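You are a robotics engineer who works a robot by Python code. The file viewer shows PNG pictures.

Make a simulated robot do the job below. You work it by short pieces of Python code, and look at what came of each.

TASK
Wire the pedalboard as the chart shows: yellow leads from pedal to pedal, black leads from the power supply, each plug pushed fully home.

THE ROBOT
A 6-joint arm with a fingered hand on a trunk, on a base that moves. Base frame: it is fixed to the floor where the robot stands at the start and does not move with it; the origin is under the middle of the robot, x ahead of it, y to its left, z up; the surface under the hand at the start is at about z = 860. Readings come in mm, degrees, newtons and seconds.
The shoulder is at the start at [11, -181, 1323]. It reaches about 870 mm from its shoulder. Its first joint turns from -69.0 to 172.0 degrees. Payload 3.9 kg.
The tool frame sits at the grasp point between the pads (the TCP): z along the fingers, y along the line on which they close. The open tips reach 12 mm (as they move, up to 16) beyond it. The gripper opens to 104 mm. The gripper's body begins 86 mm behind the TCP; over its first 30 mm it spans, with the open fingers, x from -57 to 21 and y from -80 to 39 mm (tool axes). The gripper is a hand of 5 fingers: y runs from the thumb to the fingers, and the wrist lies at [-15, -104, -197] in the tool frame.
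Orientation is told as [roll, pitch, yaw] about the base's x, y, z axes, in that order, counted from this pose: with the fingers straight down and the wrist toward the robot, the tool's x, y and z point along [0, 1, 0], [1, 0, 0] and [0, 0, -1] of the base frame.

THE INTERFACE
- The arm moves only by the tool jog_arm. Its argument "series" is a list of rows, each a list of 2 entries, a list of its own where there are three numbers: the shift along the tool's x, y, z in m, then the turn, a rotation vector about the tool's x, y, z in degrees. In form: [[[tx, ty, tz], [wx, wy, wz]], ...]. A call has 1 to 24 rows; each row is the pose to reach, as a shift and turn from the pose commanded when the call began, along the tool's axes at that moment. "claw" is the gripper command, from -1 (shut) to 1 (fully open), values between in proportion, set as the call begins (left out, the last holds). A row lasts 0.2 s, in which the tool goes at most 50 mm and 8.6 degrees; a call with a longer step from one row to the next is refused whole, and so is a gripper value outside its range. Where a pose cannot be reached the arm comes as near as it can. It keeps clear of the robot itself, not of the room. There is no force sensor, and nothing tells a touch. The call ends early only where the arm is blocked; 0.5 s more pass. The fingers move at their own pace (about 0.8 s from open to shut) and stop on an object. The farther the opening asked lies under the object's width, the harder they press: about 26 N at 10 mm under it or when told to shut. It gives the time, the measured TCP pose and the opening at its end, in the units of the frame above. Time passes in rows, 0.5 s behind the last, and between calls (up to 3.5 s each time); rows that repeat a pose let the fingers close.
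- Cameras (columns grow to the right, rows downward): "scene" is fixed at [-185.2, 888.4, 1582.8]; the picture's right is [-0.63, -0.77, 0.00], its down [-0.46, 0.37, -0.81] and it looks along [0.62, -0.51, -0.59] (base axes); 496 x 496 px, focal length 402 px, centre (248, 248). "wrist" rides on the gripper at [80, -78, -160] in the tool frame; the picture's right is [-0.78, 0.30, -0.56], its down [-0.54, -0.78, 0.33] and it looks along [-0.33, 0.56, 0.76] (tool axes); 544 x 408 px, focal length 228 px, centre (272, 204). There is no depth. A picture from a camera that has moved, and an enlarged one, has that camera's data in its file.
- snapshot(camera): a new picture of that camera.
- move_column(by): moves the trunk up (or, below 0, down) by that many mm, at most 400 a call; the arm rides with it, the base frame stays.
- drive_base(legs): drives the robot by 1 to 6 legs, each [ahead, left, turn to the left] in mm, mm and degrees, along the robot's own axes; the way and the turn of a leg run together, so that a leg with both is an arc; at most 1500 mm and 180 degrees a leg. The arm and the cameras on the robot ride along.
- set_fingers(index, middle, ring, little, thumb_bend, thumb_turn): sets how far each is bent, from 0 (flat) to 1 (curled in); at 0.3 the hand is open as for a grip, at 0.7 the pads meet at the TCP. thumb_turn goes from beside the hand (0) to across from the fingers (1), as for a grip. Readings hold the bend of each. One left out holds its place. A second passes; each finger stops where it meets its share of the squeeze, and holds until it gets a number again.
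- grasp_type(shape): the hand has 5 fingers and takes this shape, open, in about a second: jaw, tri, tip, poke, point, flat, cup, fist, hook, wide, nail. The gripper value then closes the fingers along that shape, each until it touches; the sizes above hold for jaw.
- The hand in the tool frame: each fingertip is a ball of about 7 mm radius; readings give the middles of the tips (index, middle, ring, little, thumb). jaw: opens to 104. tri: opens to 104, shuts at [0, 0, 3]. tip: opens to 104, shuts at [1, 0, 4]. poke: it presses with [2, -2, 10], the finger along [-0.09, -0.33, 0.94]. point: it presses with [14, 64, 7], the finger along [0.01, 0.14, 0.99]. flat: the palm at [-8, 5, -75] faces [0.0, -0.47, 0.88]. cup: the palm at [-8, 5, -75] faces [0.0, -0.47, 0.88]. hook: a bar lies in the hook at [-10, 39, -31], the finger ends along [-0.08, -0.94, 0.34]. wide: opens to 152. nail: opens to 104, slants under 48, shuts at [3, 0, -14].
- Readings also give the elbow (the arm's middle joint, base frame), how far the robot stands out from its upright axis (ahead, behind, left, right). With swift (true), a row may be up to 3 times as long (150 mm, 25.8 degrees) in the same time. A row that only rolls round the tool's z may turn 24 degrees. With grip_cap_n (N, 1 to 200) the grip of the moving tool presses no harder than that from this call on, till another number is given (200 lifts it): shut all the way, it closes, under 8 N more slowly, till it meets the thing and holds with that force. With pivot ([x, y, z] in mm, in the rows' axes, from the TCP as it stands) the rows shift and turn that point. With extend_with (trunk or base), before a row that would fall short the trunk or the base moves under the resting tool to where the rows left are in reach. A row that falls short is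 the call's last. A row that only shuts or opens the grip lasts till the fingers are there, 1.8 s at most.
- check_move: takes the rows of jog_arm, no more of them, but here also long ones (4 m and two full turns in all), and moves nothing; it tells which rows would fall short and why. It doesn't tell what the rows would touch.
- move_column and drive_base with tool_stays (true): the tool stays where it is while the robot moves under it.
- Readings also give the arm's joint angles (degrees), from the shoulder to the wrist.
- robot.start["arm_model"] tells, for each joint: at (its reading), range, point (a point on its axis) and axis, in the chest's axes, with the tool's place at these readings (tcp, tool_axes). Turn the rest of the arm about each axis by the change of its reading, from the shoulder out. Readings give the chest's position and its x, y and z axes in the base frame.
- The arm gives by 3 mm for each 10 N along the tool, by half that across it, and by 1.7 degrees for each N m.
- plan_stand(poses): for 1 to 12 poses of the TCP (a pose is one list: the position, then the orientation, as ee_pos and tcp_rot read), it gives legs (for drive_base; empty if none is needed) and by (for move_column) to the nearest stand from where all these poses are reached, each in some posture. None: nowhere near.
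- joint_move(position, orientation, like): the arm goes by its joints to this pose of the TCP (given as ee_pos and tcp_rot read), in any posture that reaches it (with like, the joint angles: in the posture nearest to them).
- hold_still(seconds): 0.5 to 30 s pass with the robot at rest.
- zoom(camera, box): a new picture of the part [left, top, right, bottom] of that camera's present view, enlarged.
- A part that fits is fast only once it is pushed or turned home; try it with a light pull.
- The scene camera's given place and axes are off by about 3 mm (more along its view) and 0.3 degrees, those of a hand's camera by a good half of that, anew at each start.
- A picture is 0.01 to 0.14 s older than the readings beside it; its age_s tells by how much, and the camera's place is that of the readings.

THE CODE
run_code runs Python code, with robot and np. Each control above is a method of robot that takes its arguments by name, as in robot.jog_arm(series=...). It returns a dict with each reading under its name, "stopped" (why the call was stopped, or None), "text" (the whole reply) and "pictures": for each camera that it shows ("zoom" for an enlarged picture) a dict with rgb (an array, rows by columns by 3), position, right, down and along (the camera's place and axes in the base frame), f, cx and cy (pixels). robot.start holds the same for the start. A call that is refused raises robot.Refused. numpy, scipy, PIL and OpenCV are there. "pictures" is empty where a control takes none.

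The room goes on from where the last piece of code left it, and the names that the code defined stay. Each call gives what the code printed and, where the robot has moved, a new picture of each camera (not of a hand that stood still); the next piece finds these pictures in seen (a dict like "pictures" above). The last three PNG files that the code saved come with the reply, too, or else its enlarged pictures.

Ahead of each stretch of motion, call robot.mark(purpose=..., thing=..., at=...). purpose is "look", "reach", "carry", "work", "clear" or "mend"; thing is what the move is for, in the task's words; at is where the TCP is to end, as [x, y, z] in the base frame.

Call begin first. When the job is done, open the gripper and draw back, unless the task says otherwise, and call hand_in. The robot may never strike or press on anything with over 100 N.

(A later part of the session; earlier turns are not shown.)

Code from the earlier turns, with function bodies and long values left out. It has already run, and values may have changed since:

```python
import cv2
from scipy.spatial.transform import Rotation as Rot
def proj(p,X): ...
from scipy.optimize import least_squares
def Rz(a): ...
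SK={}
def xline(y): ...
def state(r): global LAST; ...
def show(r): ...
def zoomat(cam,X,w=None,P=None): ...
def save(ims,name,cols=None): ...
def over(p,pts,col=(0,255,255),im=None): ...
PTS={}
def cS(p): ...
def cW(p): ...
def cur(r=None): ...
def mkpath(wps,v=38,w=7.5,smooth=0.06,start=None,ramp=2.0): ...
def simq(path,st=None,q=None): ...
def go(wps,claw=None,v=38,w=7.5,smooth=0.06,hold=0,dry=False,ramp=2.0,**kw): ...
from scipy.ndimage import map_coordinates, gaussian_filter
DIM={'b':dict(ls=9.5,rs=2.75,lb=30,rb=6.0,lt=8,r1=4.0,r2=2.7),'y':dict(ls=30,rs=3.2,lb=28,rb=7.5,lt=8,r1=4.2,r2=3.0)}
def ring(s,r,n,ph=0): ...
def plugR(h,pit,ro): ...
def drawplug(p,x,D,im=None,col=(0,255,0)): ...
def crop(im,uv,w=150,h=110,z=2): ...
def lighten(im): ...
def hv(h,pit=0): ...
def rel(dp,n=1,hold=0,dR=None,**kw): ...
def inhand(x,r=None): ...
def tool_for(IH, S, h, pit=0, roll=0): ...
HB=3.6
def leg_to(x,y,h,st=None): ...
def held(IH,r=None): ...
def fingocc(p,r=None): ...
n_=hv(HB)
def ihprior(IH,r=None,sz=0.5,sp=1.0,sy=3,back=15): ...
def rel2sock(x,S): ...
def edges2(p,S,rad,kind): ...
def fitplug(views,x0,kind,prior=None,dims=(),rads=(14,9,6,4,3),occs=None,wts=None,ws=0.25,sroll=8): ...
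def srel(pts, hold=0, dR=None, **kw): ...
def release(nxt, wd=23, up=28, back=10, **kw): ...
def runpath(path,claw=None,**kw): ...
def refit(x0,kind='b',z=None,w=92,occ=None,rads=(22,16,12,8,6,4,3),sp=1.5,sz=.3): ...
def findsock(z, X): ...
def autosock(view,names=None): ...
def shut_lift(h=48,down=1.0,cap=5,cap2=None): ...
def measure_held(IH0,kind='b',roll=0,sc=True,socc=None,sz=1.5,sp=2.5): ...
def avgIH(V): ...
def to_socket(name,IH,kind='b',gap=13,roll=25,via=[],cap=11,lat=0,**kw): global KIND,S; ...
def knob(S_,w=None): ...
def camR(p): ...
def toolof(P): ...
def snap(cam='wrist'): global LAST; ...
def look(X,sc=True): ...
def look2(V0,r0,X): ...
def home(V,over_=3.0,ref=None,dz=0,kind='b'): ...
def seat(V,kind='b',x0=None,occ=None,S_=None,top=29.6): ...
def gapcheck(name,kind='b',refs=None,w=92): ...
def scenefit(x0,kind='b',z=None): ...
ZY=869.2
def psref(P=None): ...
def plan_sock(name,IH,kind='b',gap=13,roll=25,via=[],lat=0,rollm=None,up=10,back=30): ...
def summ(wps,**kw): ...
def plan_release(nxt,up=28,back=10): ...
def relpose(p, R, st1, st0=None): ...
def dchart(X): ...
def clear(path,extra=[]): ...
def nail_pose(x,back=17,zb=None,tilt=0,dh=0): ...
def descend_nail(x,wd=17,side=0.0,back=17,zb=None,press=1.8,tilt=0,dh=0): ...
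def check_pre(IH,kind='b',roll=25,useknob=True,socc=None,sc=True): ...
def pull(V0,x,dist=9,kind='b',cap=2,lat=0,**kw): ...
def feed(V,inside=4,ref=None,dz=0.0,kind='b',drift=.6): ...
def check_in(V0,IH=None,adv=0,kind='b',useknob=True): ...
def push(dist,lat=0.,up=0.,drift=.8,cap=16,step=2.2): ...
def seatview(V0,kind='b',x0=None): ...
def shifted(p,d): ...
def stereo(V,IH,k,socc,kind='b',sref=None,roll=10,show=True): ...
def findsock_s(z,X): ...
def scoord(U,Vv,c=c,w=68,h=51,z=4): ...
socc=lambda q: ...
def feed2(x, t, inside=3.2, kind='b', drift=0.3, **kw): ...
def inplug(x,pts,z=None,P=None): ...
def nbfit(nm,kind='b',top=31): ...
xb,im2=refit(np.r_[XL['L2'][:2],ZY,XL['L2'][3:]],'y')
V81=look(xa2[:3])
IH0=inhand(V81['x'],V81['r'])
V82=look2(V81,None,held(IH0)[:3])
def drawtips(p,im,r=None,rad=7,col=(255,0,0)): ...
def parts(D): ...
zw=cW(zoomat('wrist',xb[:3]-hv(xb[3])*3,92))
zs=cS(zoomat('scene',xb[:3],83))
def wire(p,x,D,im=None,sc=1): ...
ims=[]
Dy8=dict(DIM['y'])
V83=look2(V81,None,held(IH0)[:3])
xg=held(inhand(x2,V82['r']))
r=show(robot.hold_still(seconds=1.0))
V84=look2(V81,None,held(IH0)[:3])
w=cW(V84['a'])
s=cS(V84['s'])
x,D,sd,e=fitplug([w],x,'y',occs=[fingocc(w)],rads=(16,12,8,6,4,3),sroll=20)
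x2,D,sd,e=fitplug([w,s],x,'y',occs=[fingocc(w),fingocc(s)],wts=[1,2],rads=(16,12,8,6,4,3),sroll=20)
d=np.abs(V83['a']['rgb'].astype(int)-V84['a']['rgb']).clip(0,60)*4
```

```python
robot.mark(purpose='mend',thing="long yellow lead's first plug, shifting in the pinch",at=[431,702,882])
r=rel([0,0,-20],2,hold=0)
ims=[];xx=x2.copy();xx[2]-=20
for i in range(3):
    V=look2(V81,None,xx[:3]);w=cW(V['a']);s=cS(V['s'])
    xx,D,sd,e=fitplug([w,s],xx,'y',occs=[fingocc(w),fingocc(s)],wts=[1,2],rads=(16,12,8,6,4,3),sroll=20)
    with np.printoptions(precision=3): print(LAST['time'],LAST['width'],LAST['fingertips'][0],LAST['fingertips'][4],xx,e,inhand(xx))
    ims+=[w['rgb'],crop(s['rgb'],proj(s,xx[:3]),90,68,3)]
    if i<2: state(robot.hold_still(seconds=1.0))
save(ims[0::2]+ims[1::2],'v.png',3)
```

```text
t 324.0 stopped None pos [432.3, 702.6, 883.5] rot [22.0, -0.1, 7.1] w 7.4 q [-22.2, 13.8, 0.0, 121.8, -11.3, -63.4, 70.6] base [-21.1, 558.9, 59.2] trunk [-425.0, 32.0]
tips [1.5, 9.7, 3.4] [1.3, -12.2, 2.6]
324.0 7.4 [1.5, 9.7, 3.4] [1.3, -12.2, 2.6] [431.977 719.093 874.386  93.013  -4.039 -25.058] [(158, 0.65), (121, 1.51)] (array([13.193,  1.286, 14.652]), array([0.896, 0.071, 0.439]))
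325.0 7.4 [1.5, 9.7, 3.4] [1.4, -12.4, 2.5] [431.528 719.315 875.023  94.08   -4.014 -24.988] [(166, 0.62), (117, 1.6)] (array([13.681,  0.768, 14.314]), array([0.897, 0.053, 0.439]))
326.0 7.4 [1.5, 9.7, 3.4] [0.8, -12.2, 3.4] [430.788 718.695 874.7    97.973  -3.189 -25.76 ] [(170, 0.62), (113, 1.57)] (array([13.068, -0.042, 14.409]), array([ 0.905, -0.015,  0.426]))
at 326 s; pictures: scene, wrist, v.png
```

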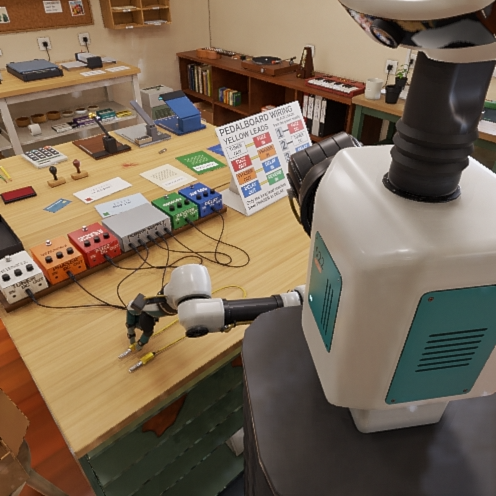

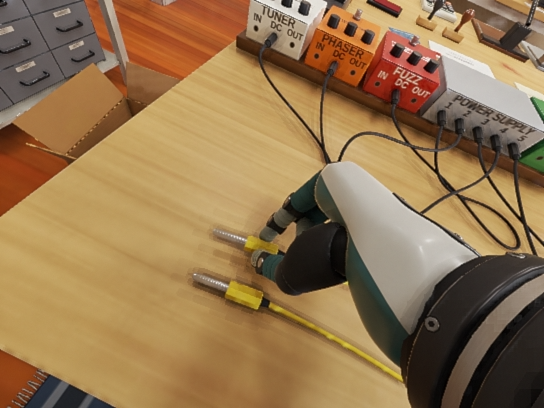

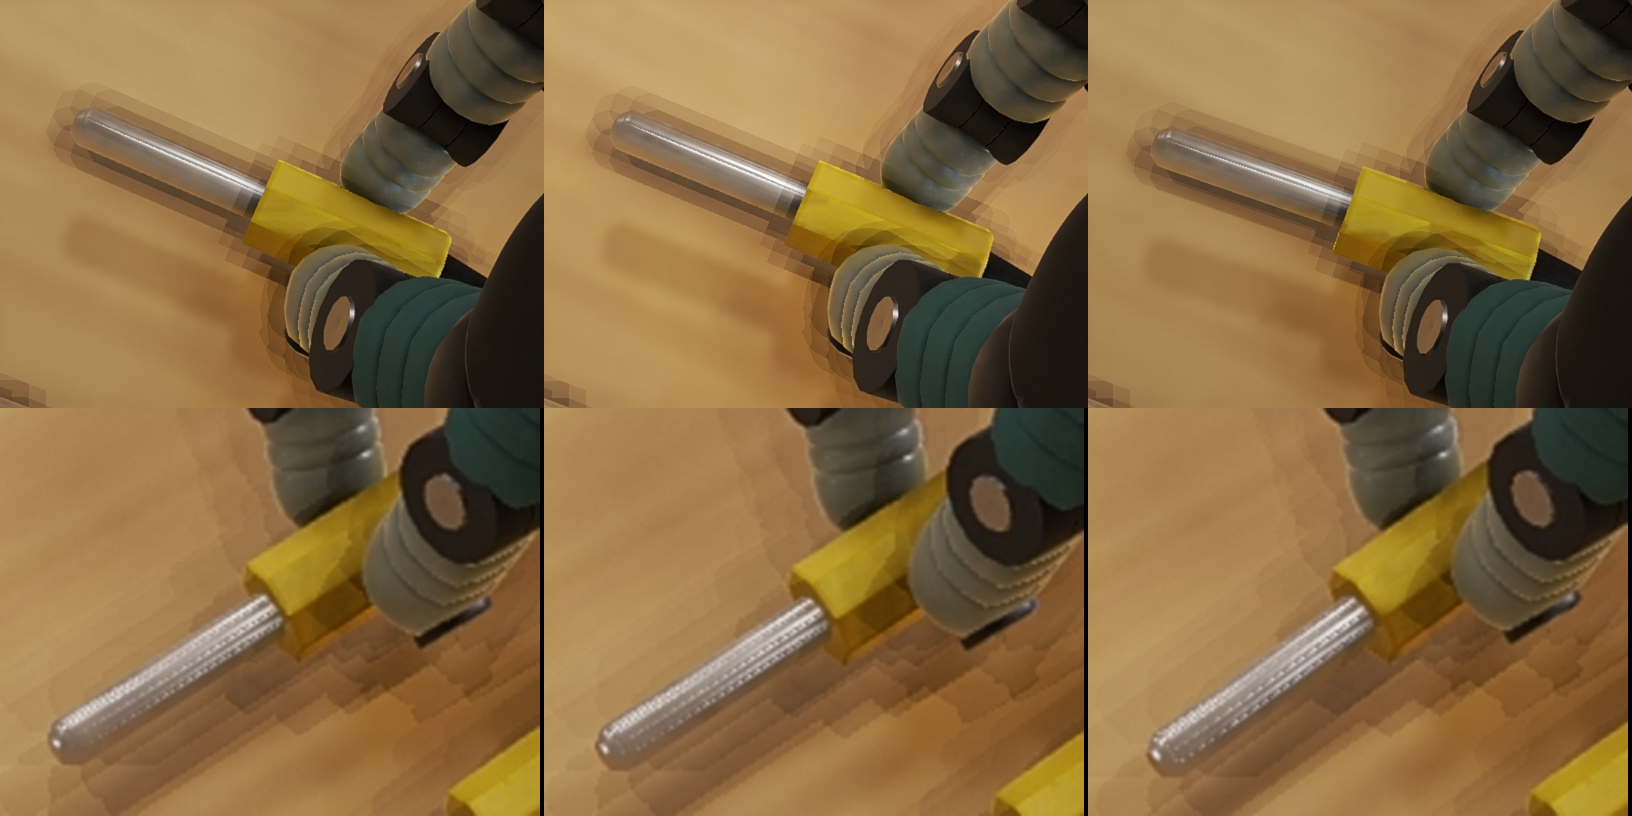

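```python
S=PTS['PHASER OUT'];KIND='y'
IH=(np.array([13.6,-.3,13.0]),np.array([.9,.0,.435]))
yb=690;st1=(xline(yb)+4,yb,59,0)
pv,Rv=tool_for(IH,S-n_*135+[0,28,28],HB+38,0,2)
p1,R1=relpose(pv,Rv,st1);print(p1)
p,R=cur()
w1=[(p+[12,-3,45],R),(p1,R1)]
Q=summ(w1)
path=mkpath(plan_sock('PHASER OUT',IH,'y',lat=-.8,roll=4,up=10,rollm=3,back=22),start=(pv,Rv))
Q2=simq(path,st=st1,q=Q[-1,:7]);print(Q2.min(0),Q2.max(0),Q2[-1])
assert Q[:,7].max()<.5 and Q2[:,7].max()<.5 and Q[:,1].max()<74 and Q2[:,1].max()<74
robot.mark(purpose='carry',thing="long yellow lead's first plug to PHASER OUT",at=[round(v) for v in path[-1][0]])
go(w1)
r=show(robot.drive_base(legs=[leg_to(*st1[:3])]));print(r['fingertips'][0],r['fingertips'][4])
xg=held(IH);xg[5]=-25
V85=look(xg[:3]);w=cW(V85['a']);s=cS(V85['s'])
xx,D,sd,e=fitplug([w,s],xg,'y',occs=[fingocc(w),fingocc(s)],wts=[1,2],rads=(22,16,12,8,6,4,3),sroll=20)
with np.printoptions(precision=3): print(xx,e,inhand(xx))
V85['x']=xx
save([drawplug(w,xx,D),crop(drawtips(s,drawplug(s,xx,D)),proj(s,xx[:3]),90,68,3)],'v.png')
```

```text
[609.1 582.6 935.8]
12 min [-24.3  16.    0.  113.3 -10.1 -89.6  72.1   0. ] max [-19.8  49.    0.  128.3   3.3 -64.9 135.6   0. ] step 8.522184701643639
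[ -18.3   34.2    0.    75.    -6.5 -101.9  134.9    0. ] [ 13.6  47.8   0.  112.2   2.8 -90.6 142.4   0. ] [  13.6   34.2    0.    75.    -6.5 -100.4  142.4    0. ]
t 328.6 stopped None pos [609.1, 583.7, 935.7] rot [25.4, 2.1, -48.0] w 7.4 q [-17.6, 46.7, 0.0, 112.6, 1.7, -90.4, 132.8] base [-21.1, 558.9, 59.2] trunk [-425.0, 32.0]
tips [1.5, 9.7, 3.4] [0.4, -11.0, 3.7]
t 330.5 stopped None pos [599.6, 714.7, 936.5] rot [25.3, 2.0, -48.1] w 7.4 q [-17.5, 46.6, 0.0, 112.6, 1.6, -90.5, 132.6] base [-27.7, 689.0, 59.2] trunk [-425.0, 32.0]
[1.5, 9.7, 3.4] [1.5, -12.3, 3.5]
[612.801 726.618 930.192  45.022   8.554 -17.893] [(155, 0.79), (47, 1.57)] (array([14.061, -0.818, 12.908]), array([ 0.955, -0.058,  0.29 ]))
at 330 s; pictures: scene, wrist, v.png
```

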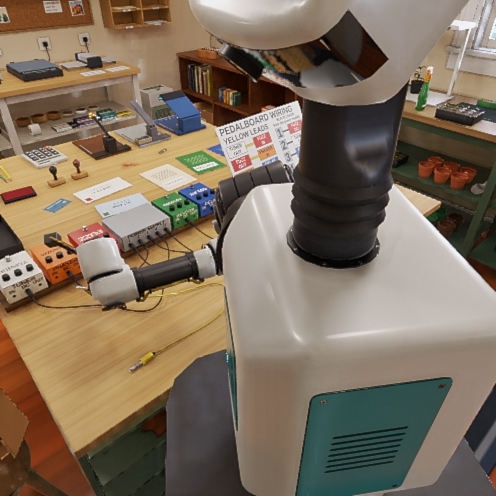

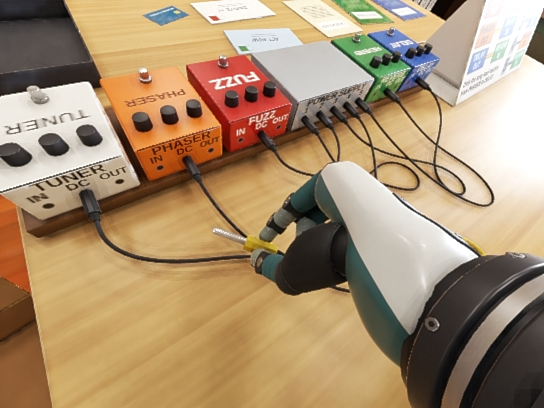

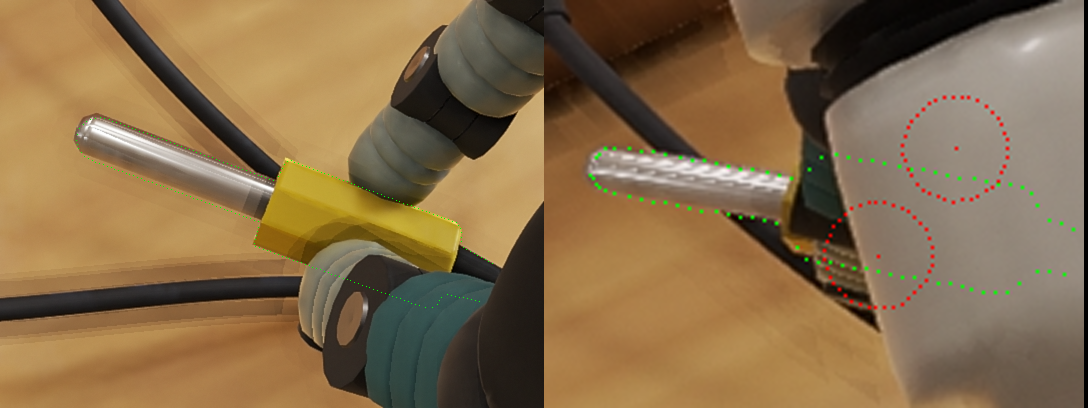

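```python
tipw=xx[:3]+hv(xx[3],xx[4])*22
a=crop(drawplug(w,xx,D),proj(w,tipw),110,70,4);b=crop(w['rgb'],proj(w,tipw),110,70,4)
w3=cW(V83['a']);c=crop(w3['rgb'],(140,180),110,70,4)
d=crop(s['rgb'],proj(s,tipw),55,35,8)
save([a,b,c,d],'v.png',2)
```

```text
at 330 s; pictures: v.png
```

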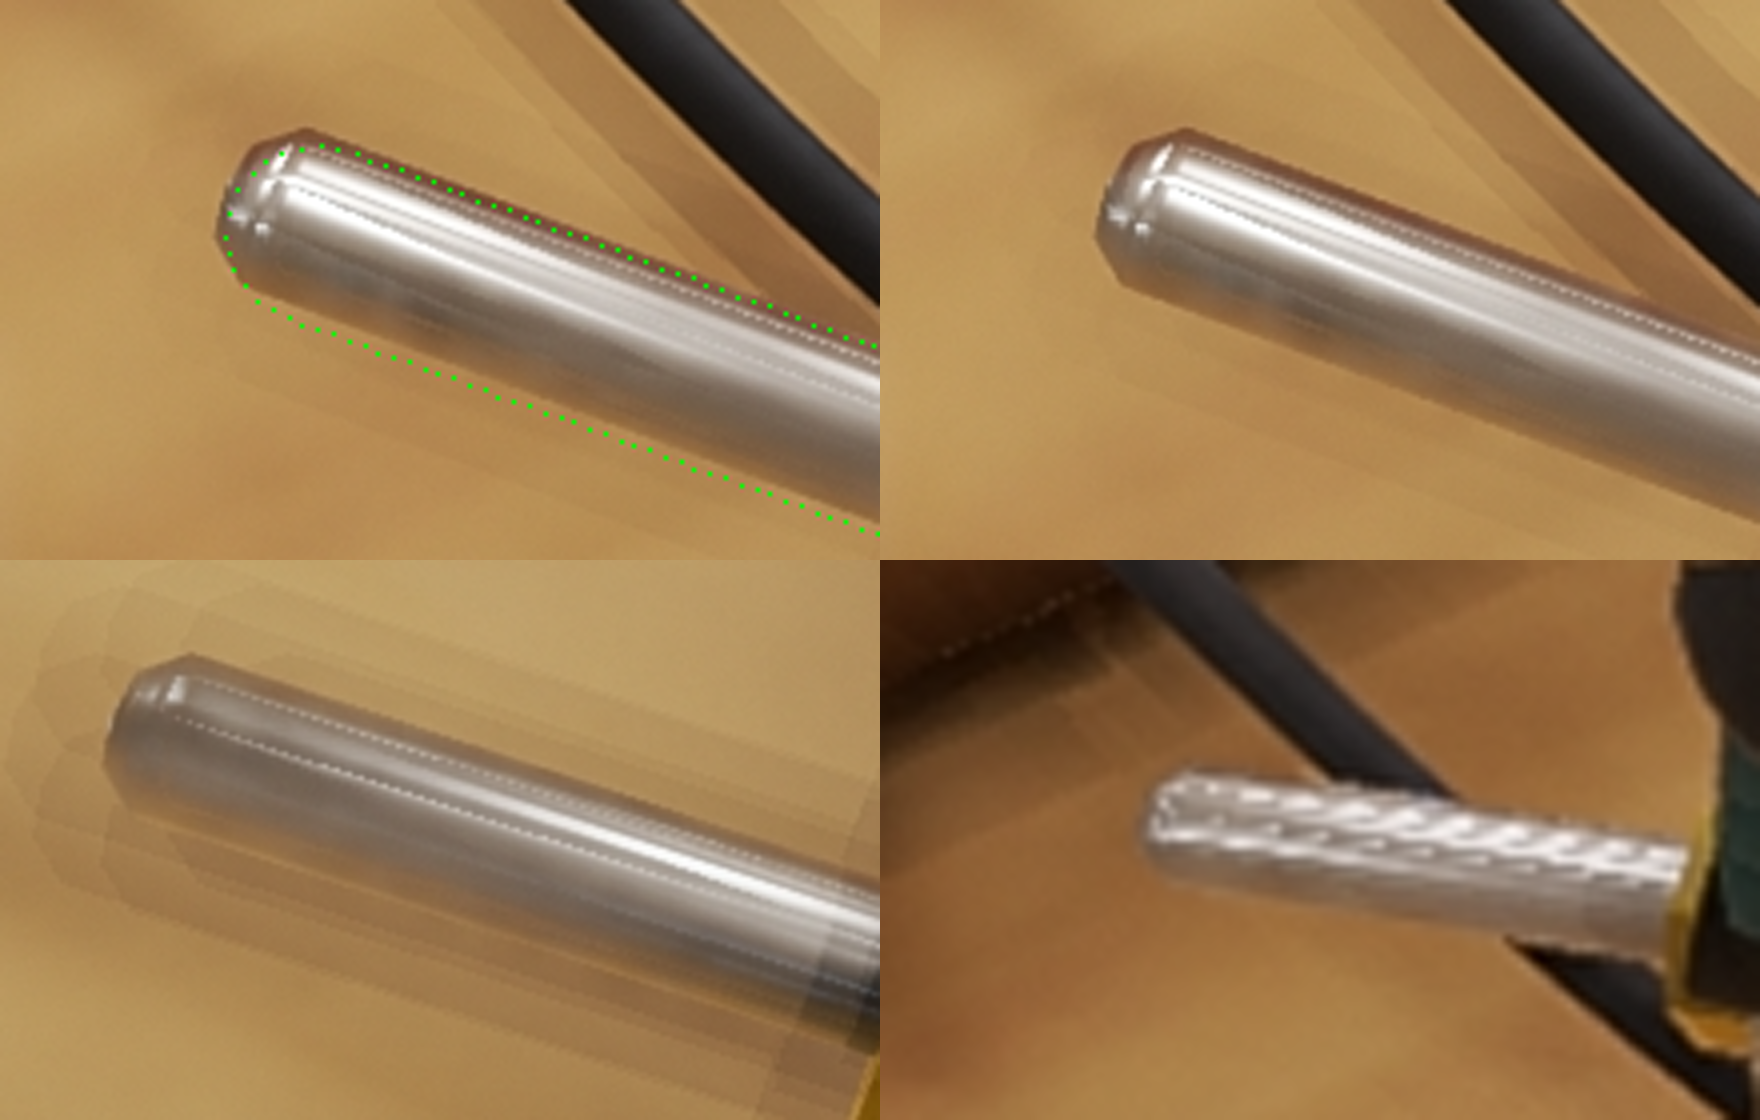

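```python
def parts(D):
    n=D.get('n',8);ph=np.pi/8 if n==8 else 0
    if 'ch' in D: sh=np.vstack([ring(0,D['rs'],20),ring(D['ls']-D['ch'],D['rs'],20),ring(D['ls'],D['rs']-D['ch'],20)])
    else: sh=np.vstack([ring(0,D['rs'],20)]+[ring(D['ls']-D['rs']*(1-np.sin(t)),D['rs']*np.cos(t),20) for t in np.radians([0,25,50,72])]+[[[D['ls'],0,0]]])
    bo=np.vstack([ring(0,D['rb'],n,ph),ring(-D['lb']+1.0,D['rb'],n,ph),ring(-D['lb'],D['rb']-0.8,n,ph)])
    bt=np.vstack([ring(-D['lb'],D['r1'],16),ring(-D['lb']-D['lt'],D['r2'],16)])
    return [sh,bo,bt]
_edges2_old=globals().get('_edges2_old',edges2)
def edges2(p,S,rad,kind):
    E,g=_edges2_old(p,S,rad,kind)
    m=S[:,0]==0
    if kind=='y' and m.any() and rad<=6.5:
        if 'lab' not in p: p['lab']=gaussian_filter(cv2.cvtColor(p['rgb'].astype(np.float32)/255,cv2.COLOR_RGB2Lab),(.6,.6,0))
        ts=np.arange(-rad-1,rad+2.01,.5);P=S[m][:,None,4:6]+ts[None,:,None]*S[m][:,None,6:8]-.5
        L=np.stack([map_coordinates(p['lab'][...,k],[P[...,1],P[...,0]],order=1,mode='nearest') for k in range(3)],-1)
        bg=L[:,-3:].mean(1,keepdims=True);d=np.linalg.norm((L-bg)*[1,1,.8],axis=-1)
        t=np.zeros(m.sum());gg=np.zeros(m.sum())
        for i in range(len(t)):
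            j=np.nonzero(d[i]>4.5)[0]
            if len(j)==0 or j[-1]>len(ts)-4: continue
            j=j[-1];lev=max(4.5,.5*d[i,max(0,j-3)]);jj=np.nonzero(d[i]>lev)[0][-1]
            t[i]=ts[jj]+.5*(d[i,jj]-lev)/(d[i,jj]-d[i,jj+1]);gg[i]=min(1,d[i,max(0,j-3)]/25)
        E[m]=S[m][:,4:6]+t[:,None]*S[m][:,6:8];g[m]=gg
    return E,g
DIM['y']=dict(Dy8,ch=1.6)
x,D,sd,e=fitplug([zw,zs],np.r_[xb[:2],867.7,xb[3],0,-12],'y',dims=('rb','ls','lb','rs','ch'),wts=[1,1],rads=(12,8,6,4,3,3),ws=1,sroll=3,prior=lambda x:[x[4]/.3]);print(x,D,e)
ims=[crop(drawplug(zw,x,D),proj(zw,x[:3]),210,110,2),crop(drawplug(zs,x,D),proj(zs,x[:3]),105,55,4)]
save(ims,'v.png')
```

```text
[390.  714.7 868.6  97.4   0.1 -10.4] {'ls': np.float64(29.32504105280164), 'rs': np.float64(3.160644209249897), 'lb': np.float64(28.174925808669812), 'rb': np.float64(7.531833274669614), 'lt': 7, 'r1': 3.9, 'r2': 2.9, 'n': 8, 'ch': np.float64(1.498325007601018)} [(321, 0.26), (190, 1.49)]
at 330 s; pictures: v.png
```

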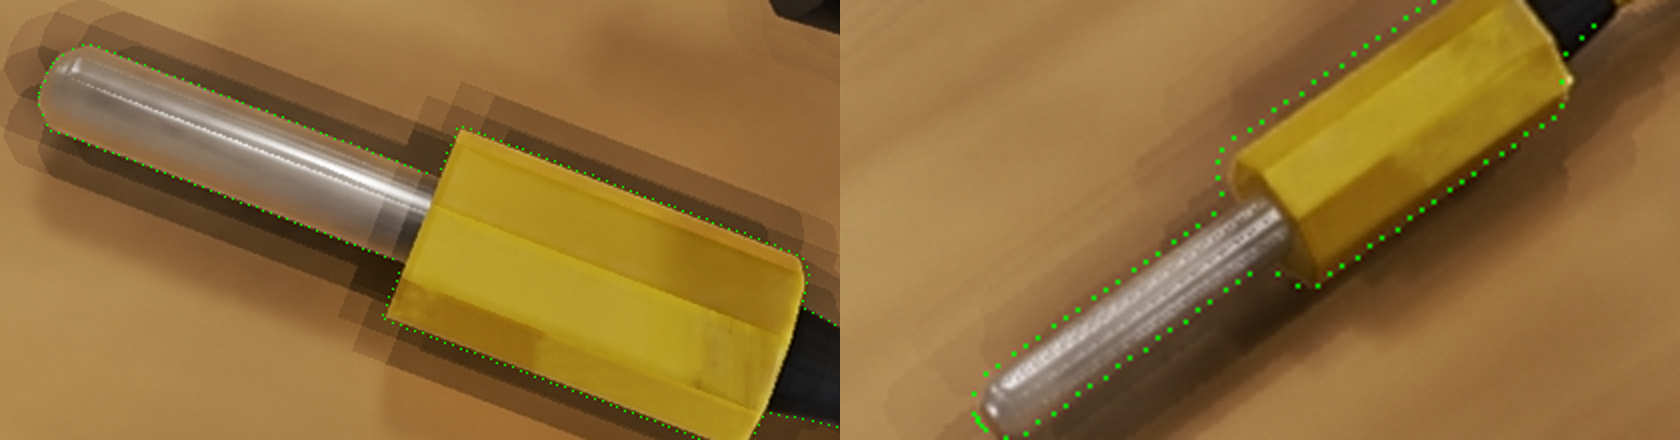

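```python
_e_new=edges2
def edges2(p,S,rad,kind):
    return _e_new(p,S,rad,kind) if p['rgb'].shape[1]==544 else _edges2_old(p,S,rad,kind)
x,D,sd,e=fitplug([zw,zs],np.r_[xb[:2],867.7,xb[3],0,-12],'y',dims=('rb','ls','lb','rs','ch'),wts=[1,1],rads=(12,8,6,4,3,3),ws=1,sroll=3,prior=lambda x:[x[4]/.3]);print(x,D,e)
DIM['y']={k:float(round(v,2)) if k!='n' else 8 for k,v in D.items()}
def shankocc(s,x,back=1):
    A=proj(s,x[:3]-hv(x[3],x[4])*back);d=proj(s,x[:3]+hv(x[3],x[4])*10)-A;d/=np.linalg.norm(d)
    return lambda q:(q-A)@d<0
ims=[]
for nm,V,x0 in (('82',V82,held((np.array([14.3,-2.9,11]),np.array([.93,-.09,.35])),V82['r'])),('84',V84,held((np.array([13.8,.2,12.5]),np.array([.9,.05,.43])),V84['r'])),('85',V85,xx)):
    w=cW(V['a']);s=cS(V['s']);x0=x0.copy();x0[5]=-25
    x1,D,sd,e=fitplug([w],x0,'y',occs=[fingocc(w,V['r'])],rads=(12,8,6,4,3,3),ws=1,sroll=20)
    with np.printoptions(precision=3): print(nm,'wrist',x1,sd,e,inhand(x1,V['r']))
    x2,D,sd,e=fitplug([w,s],x1,'y',occs=[fingocc(w,V['r']),shankocc(s,x0,-2) if nm=='85' else fingocc(s,V['r'])],wts=[1,1.5],rads=(12,8,6,4,3,3),ws=1,sroll=20)
    with np.printoptions(precision=3): print(nm,'both ',x2,sd,e,inhand(x2,V['r']))
    ims+=[drawplug(w,x1,D),crop(drawplug(s,x2,D,drawplug(s,x1,D,col=(255,0,255))),proj(s,x2[:3]),90,68,3)]
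save(ims[0::2]+ims[1::2],'v.png',3)
```

```text
[390.6 714.8 867.5  96.8   0.1 -22.8] {'ls': np.float64(29.628905217381256), 'rs': np.float64(2.7025409729027556), 'lb': np.float64(28.477022097850075), 'rb': np.float64(7.059661432936463), 'lt': 7, 'r1': 3.9, 'r2': 2.9, 'n': 8, 'ch': np.float64(1.6338556036119958)} [(321, 0.59), (184, 0.96)]
82 wrist [424.554 719.086 902.595 109.485  17.274 -26.382] [0.421 0.151 1.077 0.691 1.361 1.708] [(209, 0.39)] (array([16.555, -5.151,  5.282]), array([ 0.977, -0.203,  0.073]))
82 both  [426.653 719.852 896.988 101.911   0.569 -27.337] [0.1   0.072 0.216 0.327 0.67  1.336] [(236, 1.05), (118, 0.68)] (array([14.918, -2.984, 10.672]), array([ 0.928, -0.082,  0.363]))
84 wrist [426.866 719.021 901.614 100.453  11.332 -24.51 ] [0.513 0.268 1.272 0.94  2.073 1.318] [(221, 0.51)] (array([15.888, -3.041,  5.842]), array([ 0.981, -0.055,  0.184]))
84 both  [428.804 720.259 896.85   95.991   0.763 -23.525] [0.104 0.069 0.22  0.314 0.646 0.971] [(231, 0.8), (117, 0.77)] (array([15.021, -0.972, 10.632]), array([0.932, 0.021, 0.361]))
85 wrist [607.501 729.14  945.053  50.375  23.131 -25.451] [0.449 0.221 1.223 0.581 1.207 2.028] [(213, 0.5)] (array([18.302, -6.737, -1.316]), array([ 0.988, -0.148,  0.039]))
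85 both  [607.497 729.159 945.092  50.479  23.386 -24.785] [0.165 0.085 0.399 0.331 0.612 1.86 ] [(213, 0.45), (24, 2.68)] (array([18.328, -6.755, -1.346]), array([ 0.988, -0.15 ,  0.034]))
at 330 s; pictures: v.png
```

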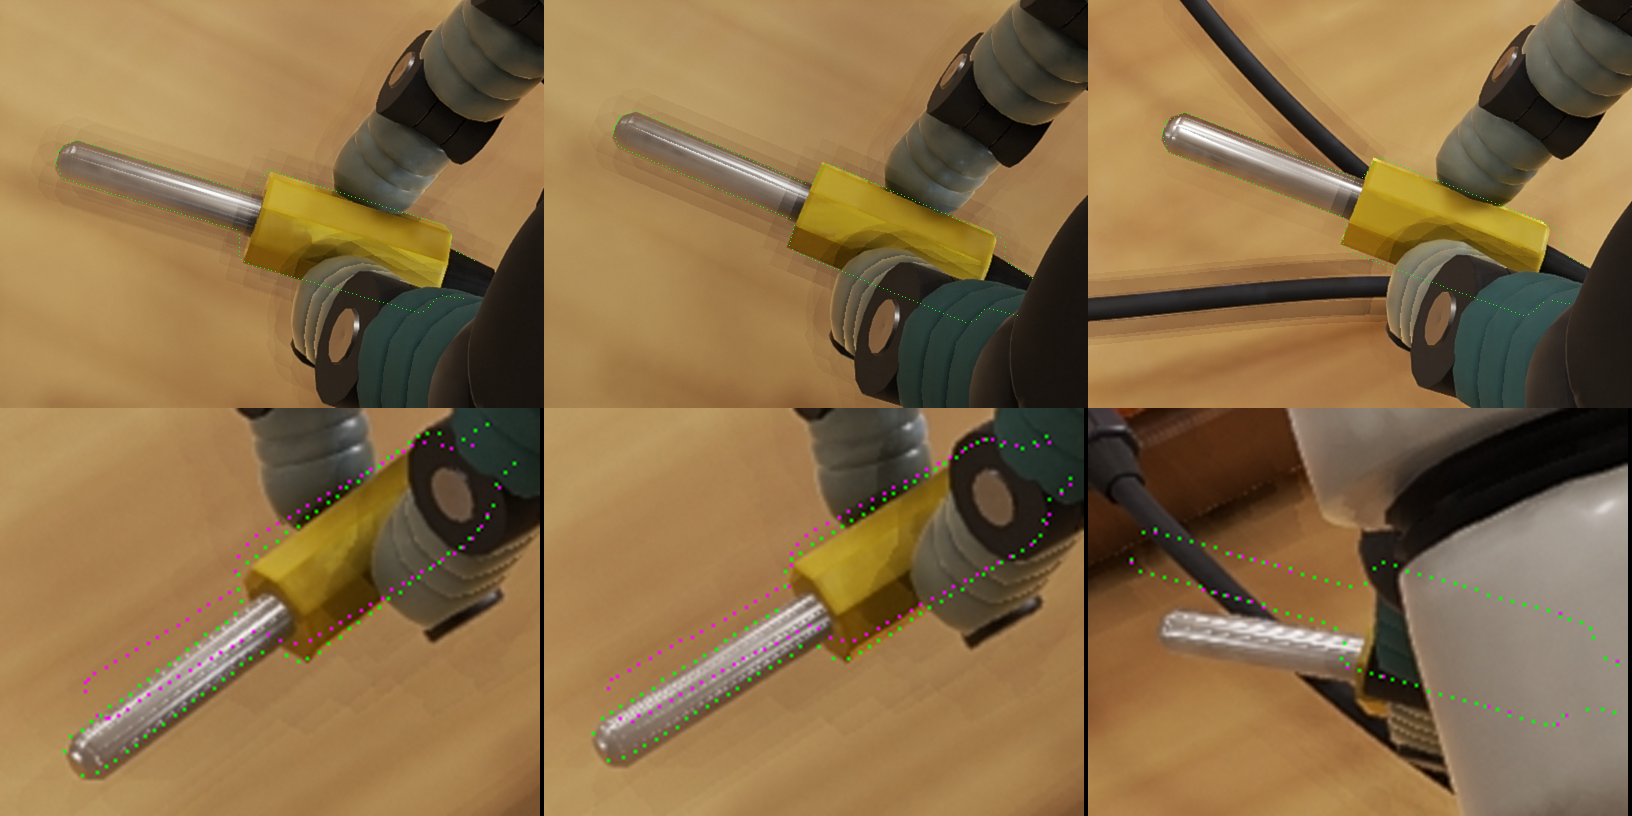

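```python
DIM['y']=dict(ls=29.6,rs=3.19,lb=28.3,rb=7.06,lt=7,r1=3.9,r2=2.9,n=8,ch=1.55)
def edges2(p,S,rad,kind):
    return _e_new(p,S,rad,kind) if (p['rgb'].shape[1]==544 or p.get('new')) else _edges2_old(p,S,rad,kind)
x,D,sd,e=fitplug([zw],np.r_[xb[:2],867.6,xb[3],0,-12],'y',dims=('rb','ls','lb','rs','ch'),rads=(12,8,6,4,3,3),ws=1,sroll=10,prior=lambda x:[x[4]/.1,(x[2]-867.6)/.02]);print(x,{k:round(float(v),2) for k,v in D.items()},e)
ims=[]
for nm,V,x0 in (('82',V82,held((np.array([14.3,-2.9,11]),np.array([.93,-.09,.35])),V82['r'])),('84',V84,held((np.array([13.8,.2,12.5]),np.array([.9,.05,.43])),V84['r'])),('85',V85,xx)):
    w=cW(V['a']);s=cS(V['s']);s['new']=1;x0=x0.copy();x0[5]=-25
    x1,D,sd,e=fitplug([w],x0,'y',occs=[fingocc(w,V['r'])],rads=(12,8,6,4,3,3),ws=1,sroll=20)
    with np.printoptions(precision=3): print(nm,'wrist',x1,sd,e,inhand(x1,V['r']))
    x2,D,sd,e=fitplug([w,s],x0,'y',occs=[fingocc(w,V['r']),shankocc(s,x0,-2) if nm=='85' else fingocc(s,V['r'])],wts=[1,1.5],rads=(12,12,8,6,4,3,3),ws=1,sroll=20)
    with np.printoptions(precision=3): print(nm,'both ',x2,sd,e,inhand(x2,V['r']))
    ims+=[drawplug(w,x2,D),crop(drawplug(s,x2,D,drawplug(s,x1,D,col=(255,0,255))),proj(s,x2[:3]),90,68,3)]
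save(ims[0::2]+ims[1::2],'v.png',3)
```

```text
[390.5 714.8 867.6  96.8  -0.  -13. ] {'ls': 29.58, 'rs': 2.7, 'lb': 28.36, 'rb': 7.55, 'lt': 7.0, 'r1': 3.9, 'r2': 2.9, 'n': 8.0, 'ch': 1.54} [(316, 0.56)]
82 wrist [427.509 720.294 894.515 102.898   1.519 -30.978] [0.229 0.1   0.554 0.54  1.206 1.682] [(217, 0.49)] (array([14.3  , -2.084, 13.091]), array([ 0.933, -0.099,  0.347]))
82 both  [426.927 719.645 896.096 102.687   1.363 -36.417] [0.111 0.07  0.211 0.326 0.653 1.812] [(215, 1.01), (120, 0.39)] (array([14.362, -2.74 , 11.41 ]), array([ 0.932, -0.096,  0.35 ]))
84 wrist [429.613 720.563 894.476  97.413   2.76  -23.154] [0.237 0.091 0.528 0.449 0.928 1.43 ] [(183, 0.21)] (array([14.318, -0.135, 12.91 ]), array([ 0.944, -0.004,  0.329]))
84 both  [428.841 720.235 896.208  96.45    0.795 -21.882] [0.117 0.066 0.227 0.331 0.65  1.379] [(177, 0.21), (120, 0.2)] (array([14.753, -0.939, 11.218]), array([0.933, 0.013, 0.361]))
85 wrist [613.85  726.7   929.311  44.011   6.854 -24.177] [0.323 0.15  0.817 0.561 1.318 1.266] [(224, 0.54)] (array([14.449, -0.147, 14.041]), array([ 0.947, -0.04 ,  0.318]))
85 both  [613.122 726.995 931.125  43.244   5.138 -22.704] [0.104 0.108 0.32  0.435 1.039 1.08 ] [(225, 0.69), (71, 0.38)] (array([14.903, -0.915, 12.277]), array([ 0.938, -0.026,  0.346]))
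at 330 s; pictures: v.png
```

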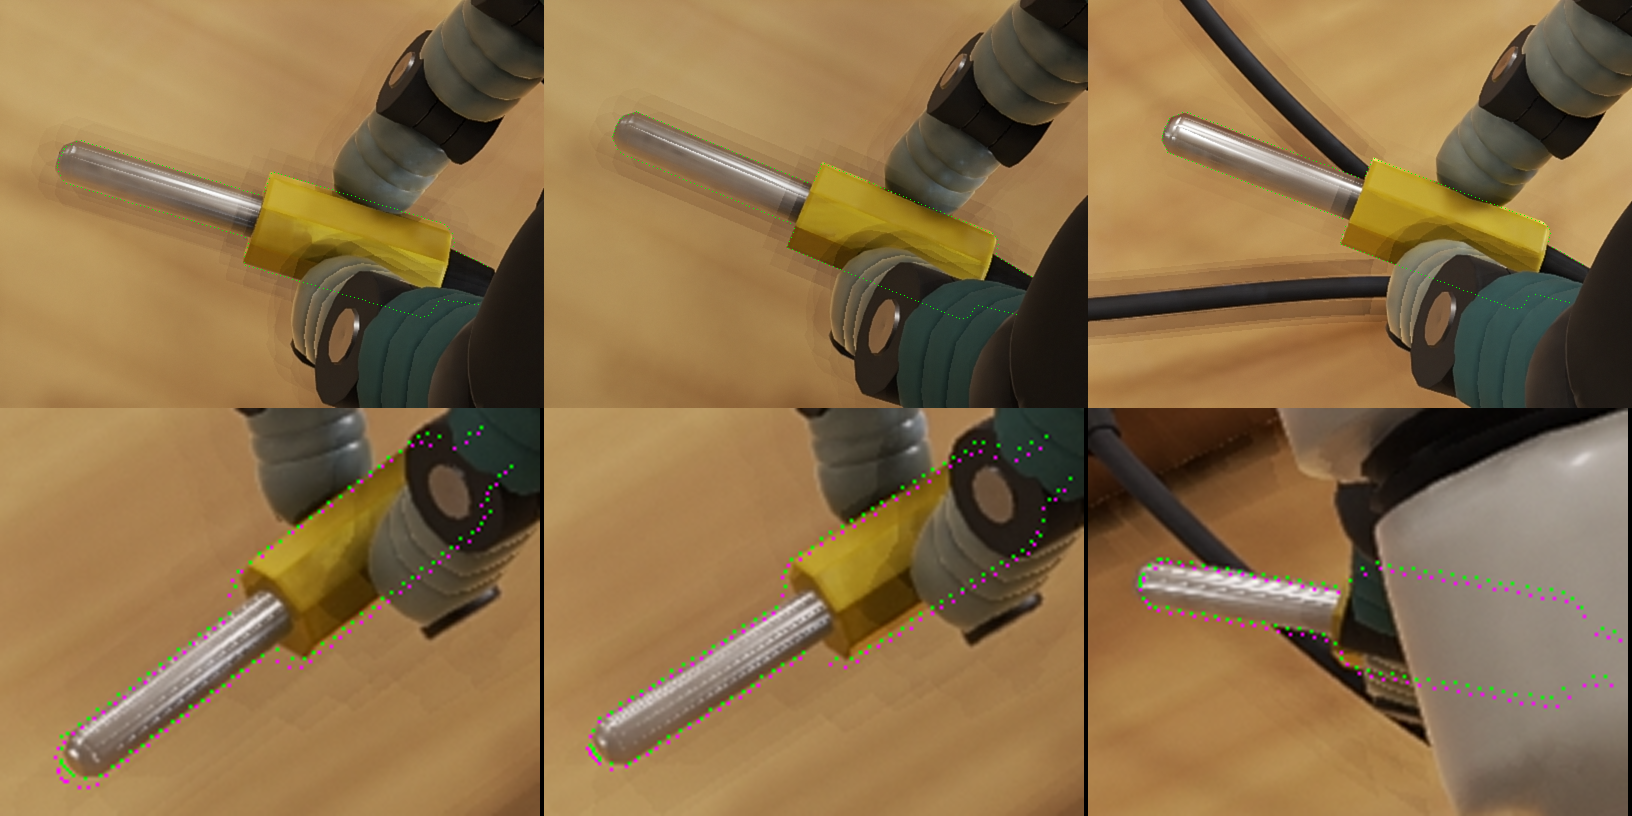

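```python
IH=(np.array([14.8,-.9,11.9]),np.array([.937,-.02,.35]))
wps=plan_sock('PHASER OUT',IH,'y',gap=10,lat=-.8,roll=4,up=8,rollm=3,back=22);summ(wps)
go(wps,v=26)
def sockmeas(name,w=92):
    S_=PTS[name];z=zoomat('wrist',S_,w);return z
def ypre(IH,roll=-22):
    xg=held(IH);xg[5]=roll
    V=look(xg[:3]+n_*13);w=cW(V['a']);oc=fingocc(w)
    x,D,sd,e=fitplug([w],xg,'y',occs=[oc],prior=ihprior(IH,sz=.1,sp=.25),rads=(22,16,12,8,6,4,3),ws=1,sroll=20)
    with np.printoptions(precision=3): print('in hand',inhand(x),e,'reading minus picture pose',Rz(HB).T@(np.array(LAST['ee_read'])-LAST['ee_pos']))
    V['t'],V['sh']=rel2sock(x,S);V['x']=x
    s=cS(V['s'])
    save([over(w,[S],im=drawplug(w,x,D)),lighten(crop(over(s,[PTS[k] for k in SK],im=drawplug(s,x,D)),proj(s,x[:3]+n_*15),90,68,3))],'v.png');return V
V86=ypre(IH)
```

```text
8 min [ -17.8   34.8    0.    71.2   -3.4 -104.7  133.6    0. ] max [ 17.3  47.3   0.  112.3   2.8 -91.5 138.8   0. ] step 7.996947063429943
t 333.2 stopped None pos [691.9, 698.5, 908.7] rot [20.1, 4.1, -87.5] w 8.4 q [18.5, 34.3, 0.0, 70.3, -4.3, -102.7, 138.2] base [-27.7, 688.9, 59.2] trunk [-425.0, 32.0]
tips [1.5, 9.1, 3.3] [0.4, -11.6, 2.4]
in hand (array([14.306, -2.013, 11.897]), array([ 0.936, -0.038,  0.35 ])) [(191, 0.59)] reading minus picture pose [ 1.434  0.257 -0.923]
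tip rel socket (along,left,up) [-10.7   0.2   1.4] shoulder [-40.2  -0.4   1.5] dh 1.1 pitch -0.2
at 333 s; pictures: scene, wrist, v.png
```

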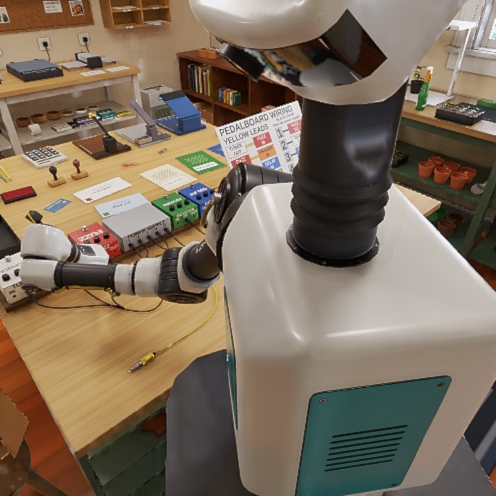

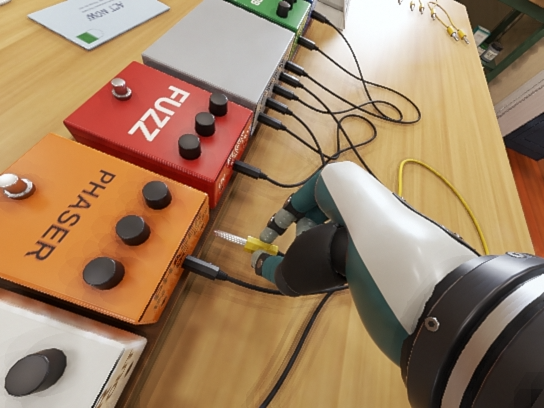

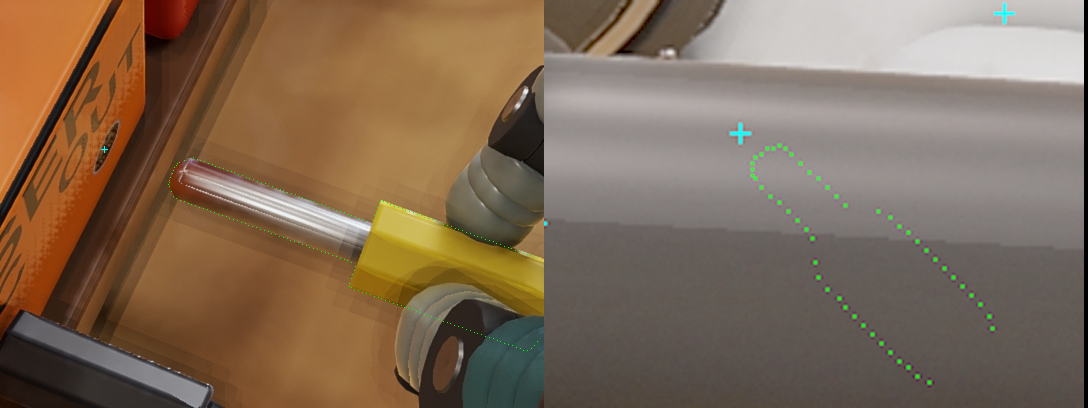

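```python
from scipy.optimize import minimize
def sockfit(name,rad=3.85,P=None):
    # the socket's dark disc, fitted as a circle in the plane of the pedal's face
    S_=PTS[name];z=cW(zoomat('wrist',S_,92,P));Rq=Rz(HB);th=np.linspace(0,2*np.pi,48,endpoint=False)
    g=gaussian_filter(z['rgb'].max(2).astype(float),.7);c=proj(z,S_)
    uv=proj(z,S_+np.c_[0*th,np.cos(th),np.sin(th)]@Rq.T*rad)-c
    tg=np.roll(uv,-1,0)-np.roll(uv,1,0);nr=np.c_[tg[:,1],-tg[:,0]];L=np.linalg.norm(nr,axis=1);nr/=L[:,None];nr*=np.sign((nr*uv).sum(1))[:,None]
    f=lambda q:map_coordinates(g,[q[:,1]-.5,q[:,0]-.5],order=1,mode='nearest')
    def sc(d):
        q=c+d+uv;o=f(q+nr*1.5);i=f(q-nr*1.5);return (np.clip((o-i)/(o+i+20),-.2,.3)*L**.5).sum()/(L**.5).sum()
    best=max(((sc(np.array([a,b])),a,b) for a in np.arange(-20,20.1,1) for b in np.arange(-20,20.1,1)))
    m=minimize(lambda d:-sc(d),best[1:],method='Nelder-Mead',options=dict(xatol=.05,initial_simplex=np.array(best[1:])+[[0,0],[.7,0],[0,.7]]))
    im=z['rgb'].copy();im=crop(im,c,50,50,3)
    for q in (c+m.x+uv-np.floor(c)+50)*3: cv2.circle(im,(int(q[0]),int(q[1])),1,(0,255,0),-1)
    return z,c+m.x,m.x,-m.fun,im
def pnp(names,P=None,sr=.15,st=.8):
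    P=P or seen['wrist'];ob=[];ims=[]
    for n in names:
        u,v=proj(cW(P),PTS[n])
        if not(8<u<536 and 8<v<400): continue
        z,uv,d,q,im=sockfit(n,P=P);print(n,d.round(1),round(q,2),end='; ');ims.append(im)
        if q>.1: ob.append((z,uv,PTS[n],q))
    C=cW(P)['position']
    def tf(a,X): return Rot.from_rotvec(np.radians(a[3:])).apply(X-C)+C+a[:3]
    def res(a): return np.r_[np.concatenate([(proj(z,tf(a,X))-uv)/1.2 for z,uv,X,q in ob]),a[:3]/st,a[3:]/sr]
    s=least_squares(res,np.zeros(6),loss='soft_l1');cov=np.linalg.inv(s.jac.T@s.jac)
    k=Rz(HB).T@(tf(s.x,S)-S);J=np.array([Rz(HB).T@(tf(s.x+np.eye(6)[i]*.01,S)-tf(s.x,S))/.01 for i in range(6)]).T
    print('\nsocket in the picture frame (along,left,up)',k.round(2),'+-',np.sqrt(np.diag(J@cov@J.T)).round(2),'res px',(res(s.x)[:-6]*1.2).round(1))
    return k,ims
k,ims=pnp(['TUNER OUT','PHASER IN','PHASER OUT','FUZZ IN','FUZZ OUT'])
w=cW(V86['a'])
x1,D,sd,e=fitplug([w],V86['x'],'y',occs=[fingocc(w)],rads=(8,6,4,3,3),ws=1,sroll=20)
with np.printoptions(precision=3): print('wrist free',sd,e,inhand(x1))
rel2sock(x1,S)
save(ims,'v.png')
```

```text
TUNER OUT [-0.2 -0.7] 0.27; PHASER IN [ 1.  -1.6] 0.27; PHASER OUT [ 2.1 -2.8] 0.27; FUZZ IN [ 2.4 -1.8] 0.26; FUZZ OUT [ 2.5 -2.3] 0.25; 
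socket in the picture frame (along,left,up) [-0.2 -0.2  0.6] +- [0.1 0.1 0.2] res px [ 0.2 -0.1 -0.  -0.  -0.3  0.7 -0.2 -0.4  0.1  0.1]
wrist free [0.299 0.915 2.846 1.193 3.61  3.261] [(192, 0.62)] (array([14.158, -1.432, 13.332]), array([ 0.943, -0.048,  0.33 ]))
tip rel socket (along,left,up) [-10.3  -0.1   0.6] shoulder [-39.9  -0.9   0. ] dh 1.5 pitch 1.0
at 333 s; pictures: v.png
```

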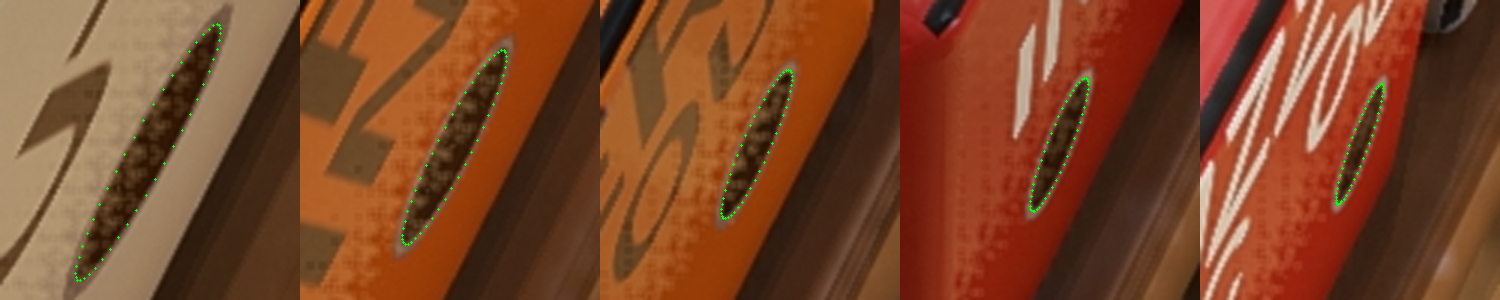

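```python
robot.mark(purpose='work',thing="push the yellow plug home in PHASER OUT",at=[734,701,908])
def yfeed(V,k,inside=5,dz=0,rot=True,**kw):
    x=V['x'];Rq=Rz(HB);dR=np.array([0,x[4],-(x[3]-HB)])*(1 if rot else 0);tip=x[:3]+hv(x[3],x[4])*DIM['y']['ls']
    t=V['t']+np.cross(np.radians(dR),Rq.T@(tip-cur()[0]))-k;a,l,u=-t;u+=dz
    steps=[a*.2,a*.5,a*.8,a+.5]+list(np.linspace(a+.5,a+inside,max(2,int(inside/2.3)+1))[1:])
    return srel([(s,l*min(1,(i+1)/2),u*min(1,(i+1)/2)) for i,s in enumerate(steps)],dR=dR,**kw)
def yin(V0,names,IH1=None):
    V=look2(V0,None,S);w=cW(V['a']);IH1=IH1 or inhand(V0['x'],V0['r']);xg=held(IH1);xg[5]=V0['x'][5]
    k,ims=pnp(names)
    A=proj(w,S+k+hv(HB+90)*30);B=proj(w,S+k-hv(HB+90)*30);nn=np.array([(B-A)[1],-(B-A)[0]]);nn/=np.linalg.norm(nn);nn*=np.sign(nn[0]);fo=fingocc(w)
    x,D,sd,e=fitplug([w],xg,'y',occs=[lambda q:fo(q) or (q-A)@nn<14],prior=ihprior(IH1,sz=.1,sp=.25),rads=(22,16,12,8,6,4,3),ws=1,sroll=8)
    with np.printoptions(precision=3): print('in hand',inhand(x),'was',IH1,e)
    t,sh=rel2sock(x,S);V['x']=x;V['k']=k;V['t']=t;V['sh']=sh;print('against the socket: tip',(t-k).round(1),'shoulder',(sh-k).round(1))
    save([drawplug(w,x,D),V['full']['rgb']],'v.png');return V
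yfeed(V86,k,inside=5)
V87=yin(V86,['TUNER OUT','PHASER IN','FUZZ IN','FUZZ OUT'])
```

```text
asked [15.4  0.5 -0.9] moved [17.2  0.4 -0.5] turn [-0.  -0.6 -1. ] w 8.4 [1.9, 8.5, 4.2] [0.3, -12.4, 2.2] None
TUNER OUT [-20.4  -1.4] 0.28; PHASER IN [-17.1  -1.8] 0.28; FUZZ IN [-11.8  -0.8] 0.22; FUZZ OUT [-10.1  -0.6] 0.18; 
socket in the picture frame (along,left,up) [ 1.9  0.4 -0.2] +- [0.1 0.1 0.2] res px [ 0.2  0.   0.1  0.2 -0.2 -0.4 -0.  -0. ]
in hand (array([14.697, -2.075, 11.898]), array([ 0.935, -0.058,  0.35 ])) was (array([14.306, -2.013, 11.897]), array([ 0.936, -0.038,  0.35 ])) [(153, 0.37)]
tip rel socket (along,left,up) [8.  0.8 0.7] shoulder [-21.6   0.2   0.5] dh 1.2 pitch 0.5
against the socket: tip [6.  0.4 0.9] shoulder [-23.6  -0.2   0.7]
at 335 s; pictures: scene, wrist, v.png
```

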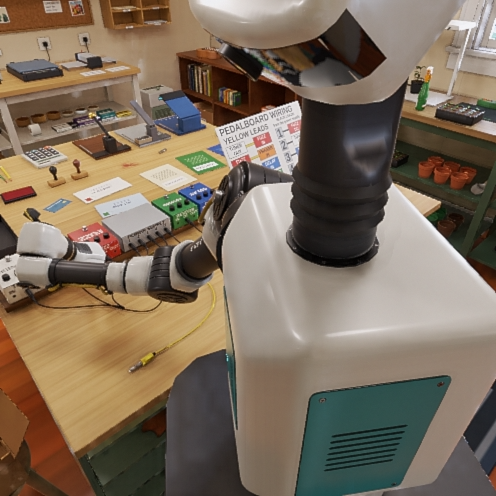

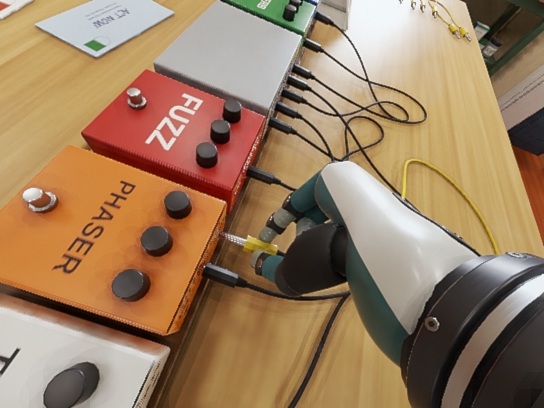

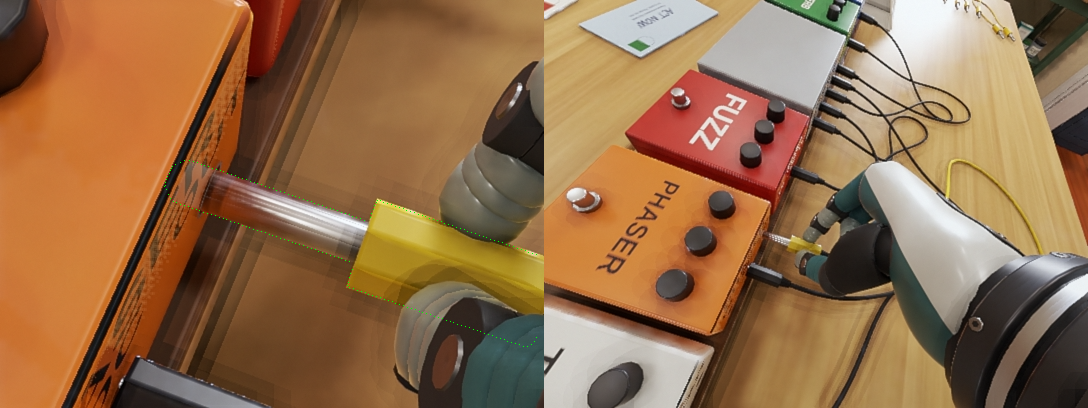

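```python
srel([(d,.2*d/18,-.9*min(1,d/8)) for d in (2,5.5,9.5,13,16,18)])
V88=yin(V86,['TUNER OUT','PHASER IN','FUZZ IN','FUZZ OUT'],inhand(V87['x'],V87['r']))
```

```text
asked [18.   0.2 -0.9] moved [14.  -0.7 -0.8] turn [-0.   0.3 -0. ] w 8.4 [1.9, 8.5, 4.2] [-0.4, -12.1, 1.3] None
TUNER OUT [-18.9 -12.2] 0.1; PHASER IN [-19.2 -17.7] 0.12; FUZZ IN [-5.  19.9] 0.03; FUZZ OUT [-17.5   5.1] 0.08; 
socket in the picture frame (along,left,up) [ 3.  -1.1  0.1] +- [0.2 0.1 0.8] res px [0.1 0.2]
in hand (array([12.117, -1.66 , 11.897]), array([ 0.936, -0.047,  0.35 ])) was (array([14.697, -2.075, 11.898]), array([ 0.935, -0.058,  0.35 ])) [(105, 0.26)]
tip rel socket (along,left,up) [18.3 -0.9  0.7] shoulder [-11.3  -1.2   0.6] dh 0.5 pitch 0.3
against the socket: tip [15.3  0.2  0.6] shoulder [-14.3  -0.1   0.4]
at 337 s; pictures: scene, wrist, v.png
```

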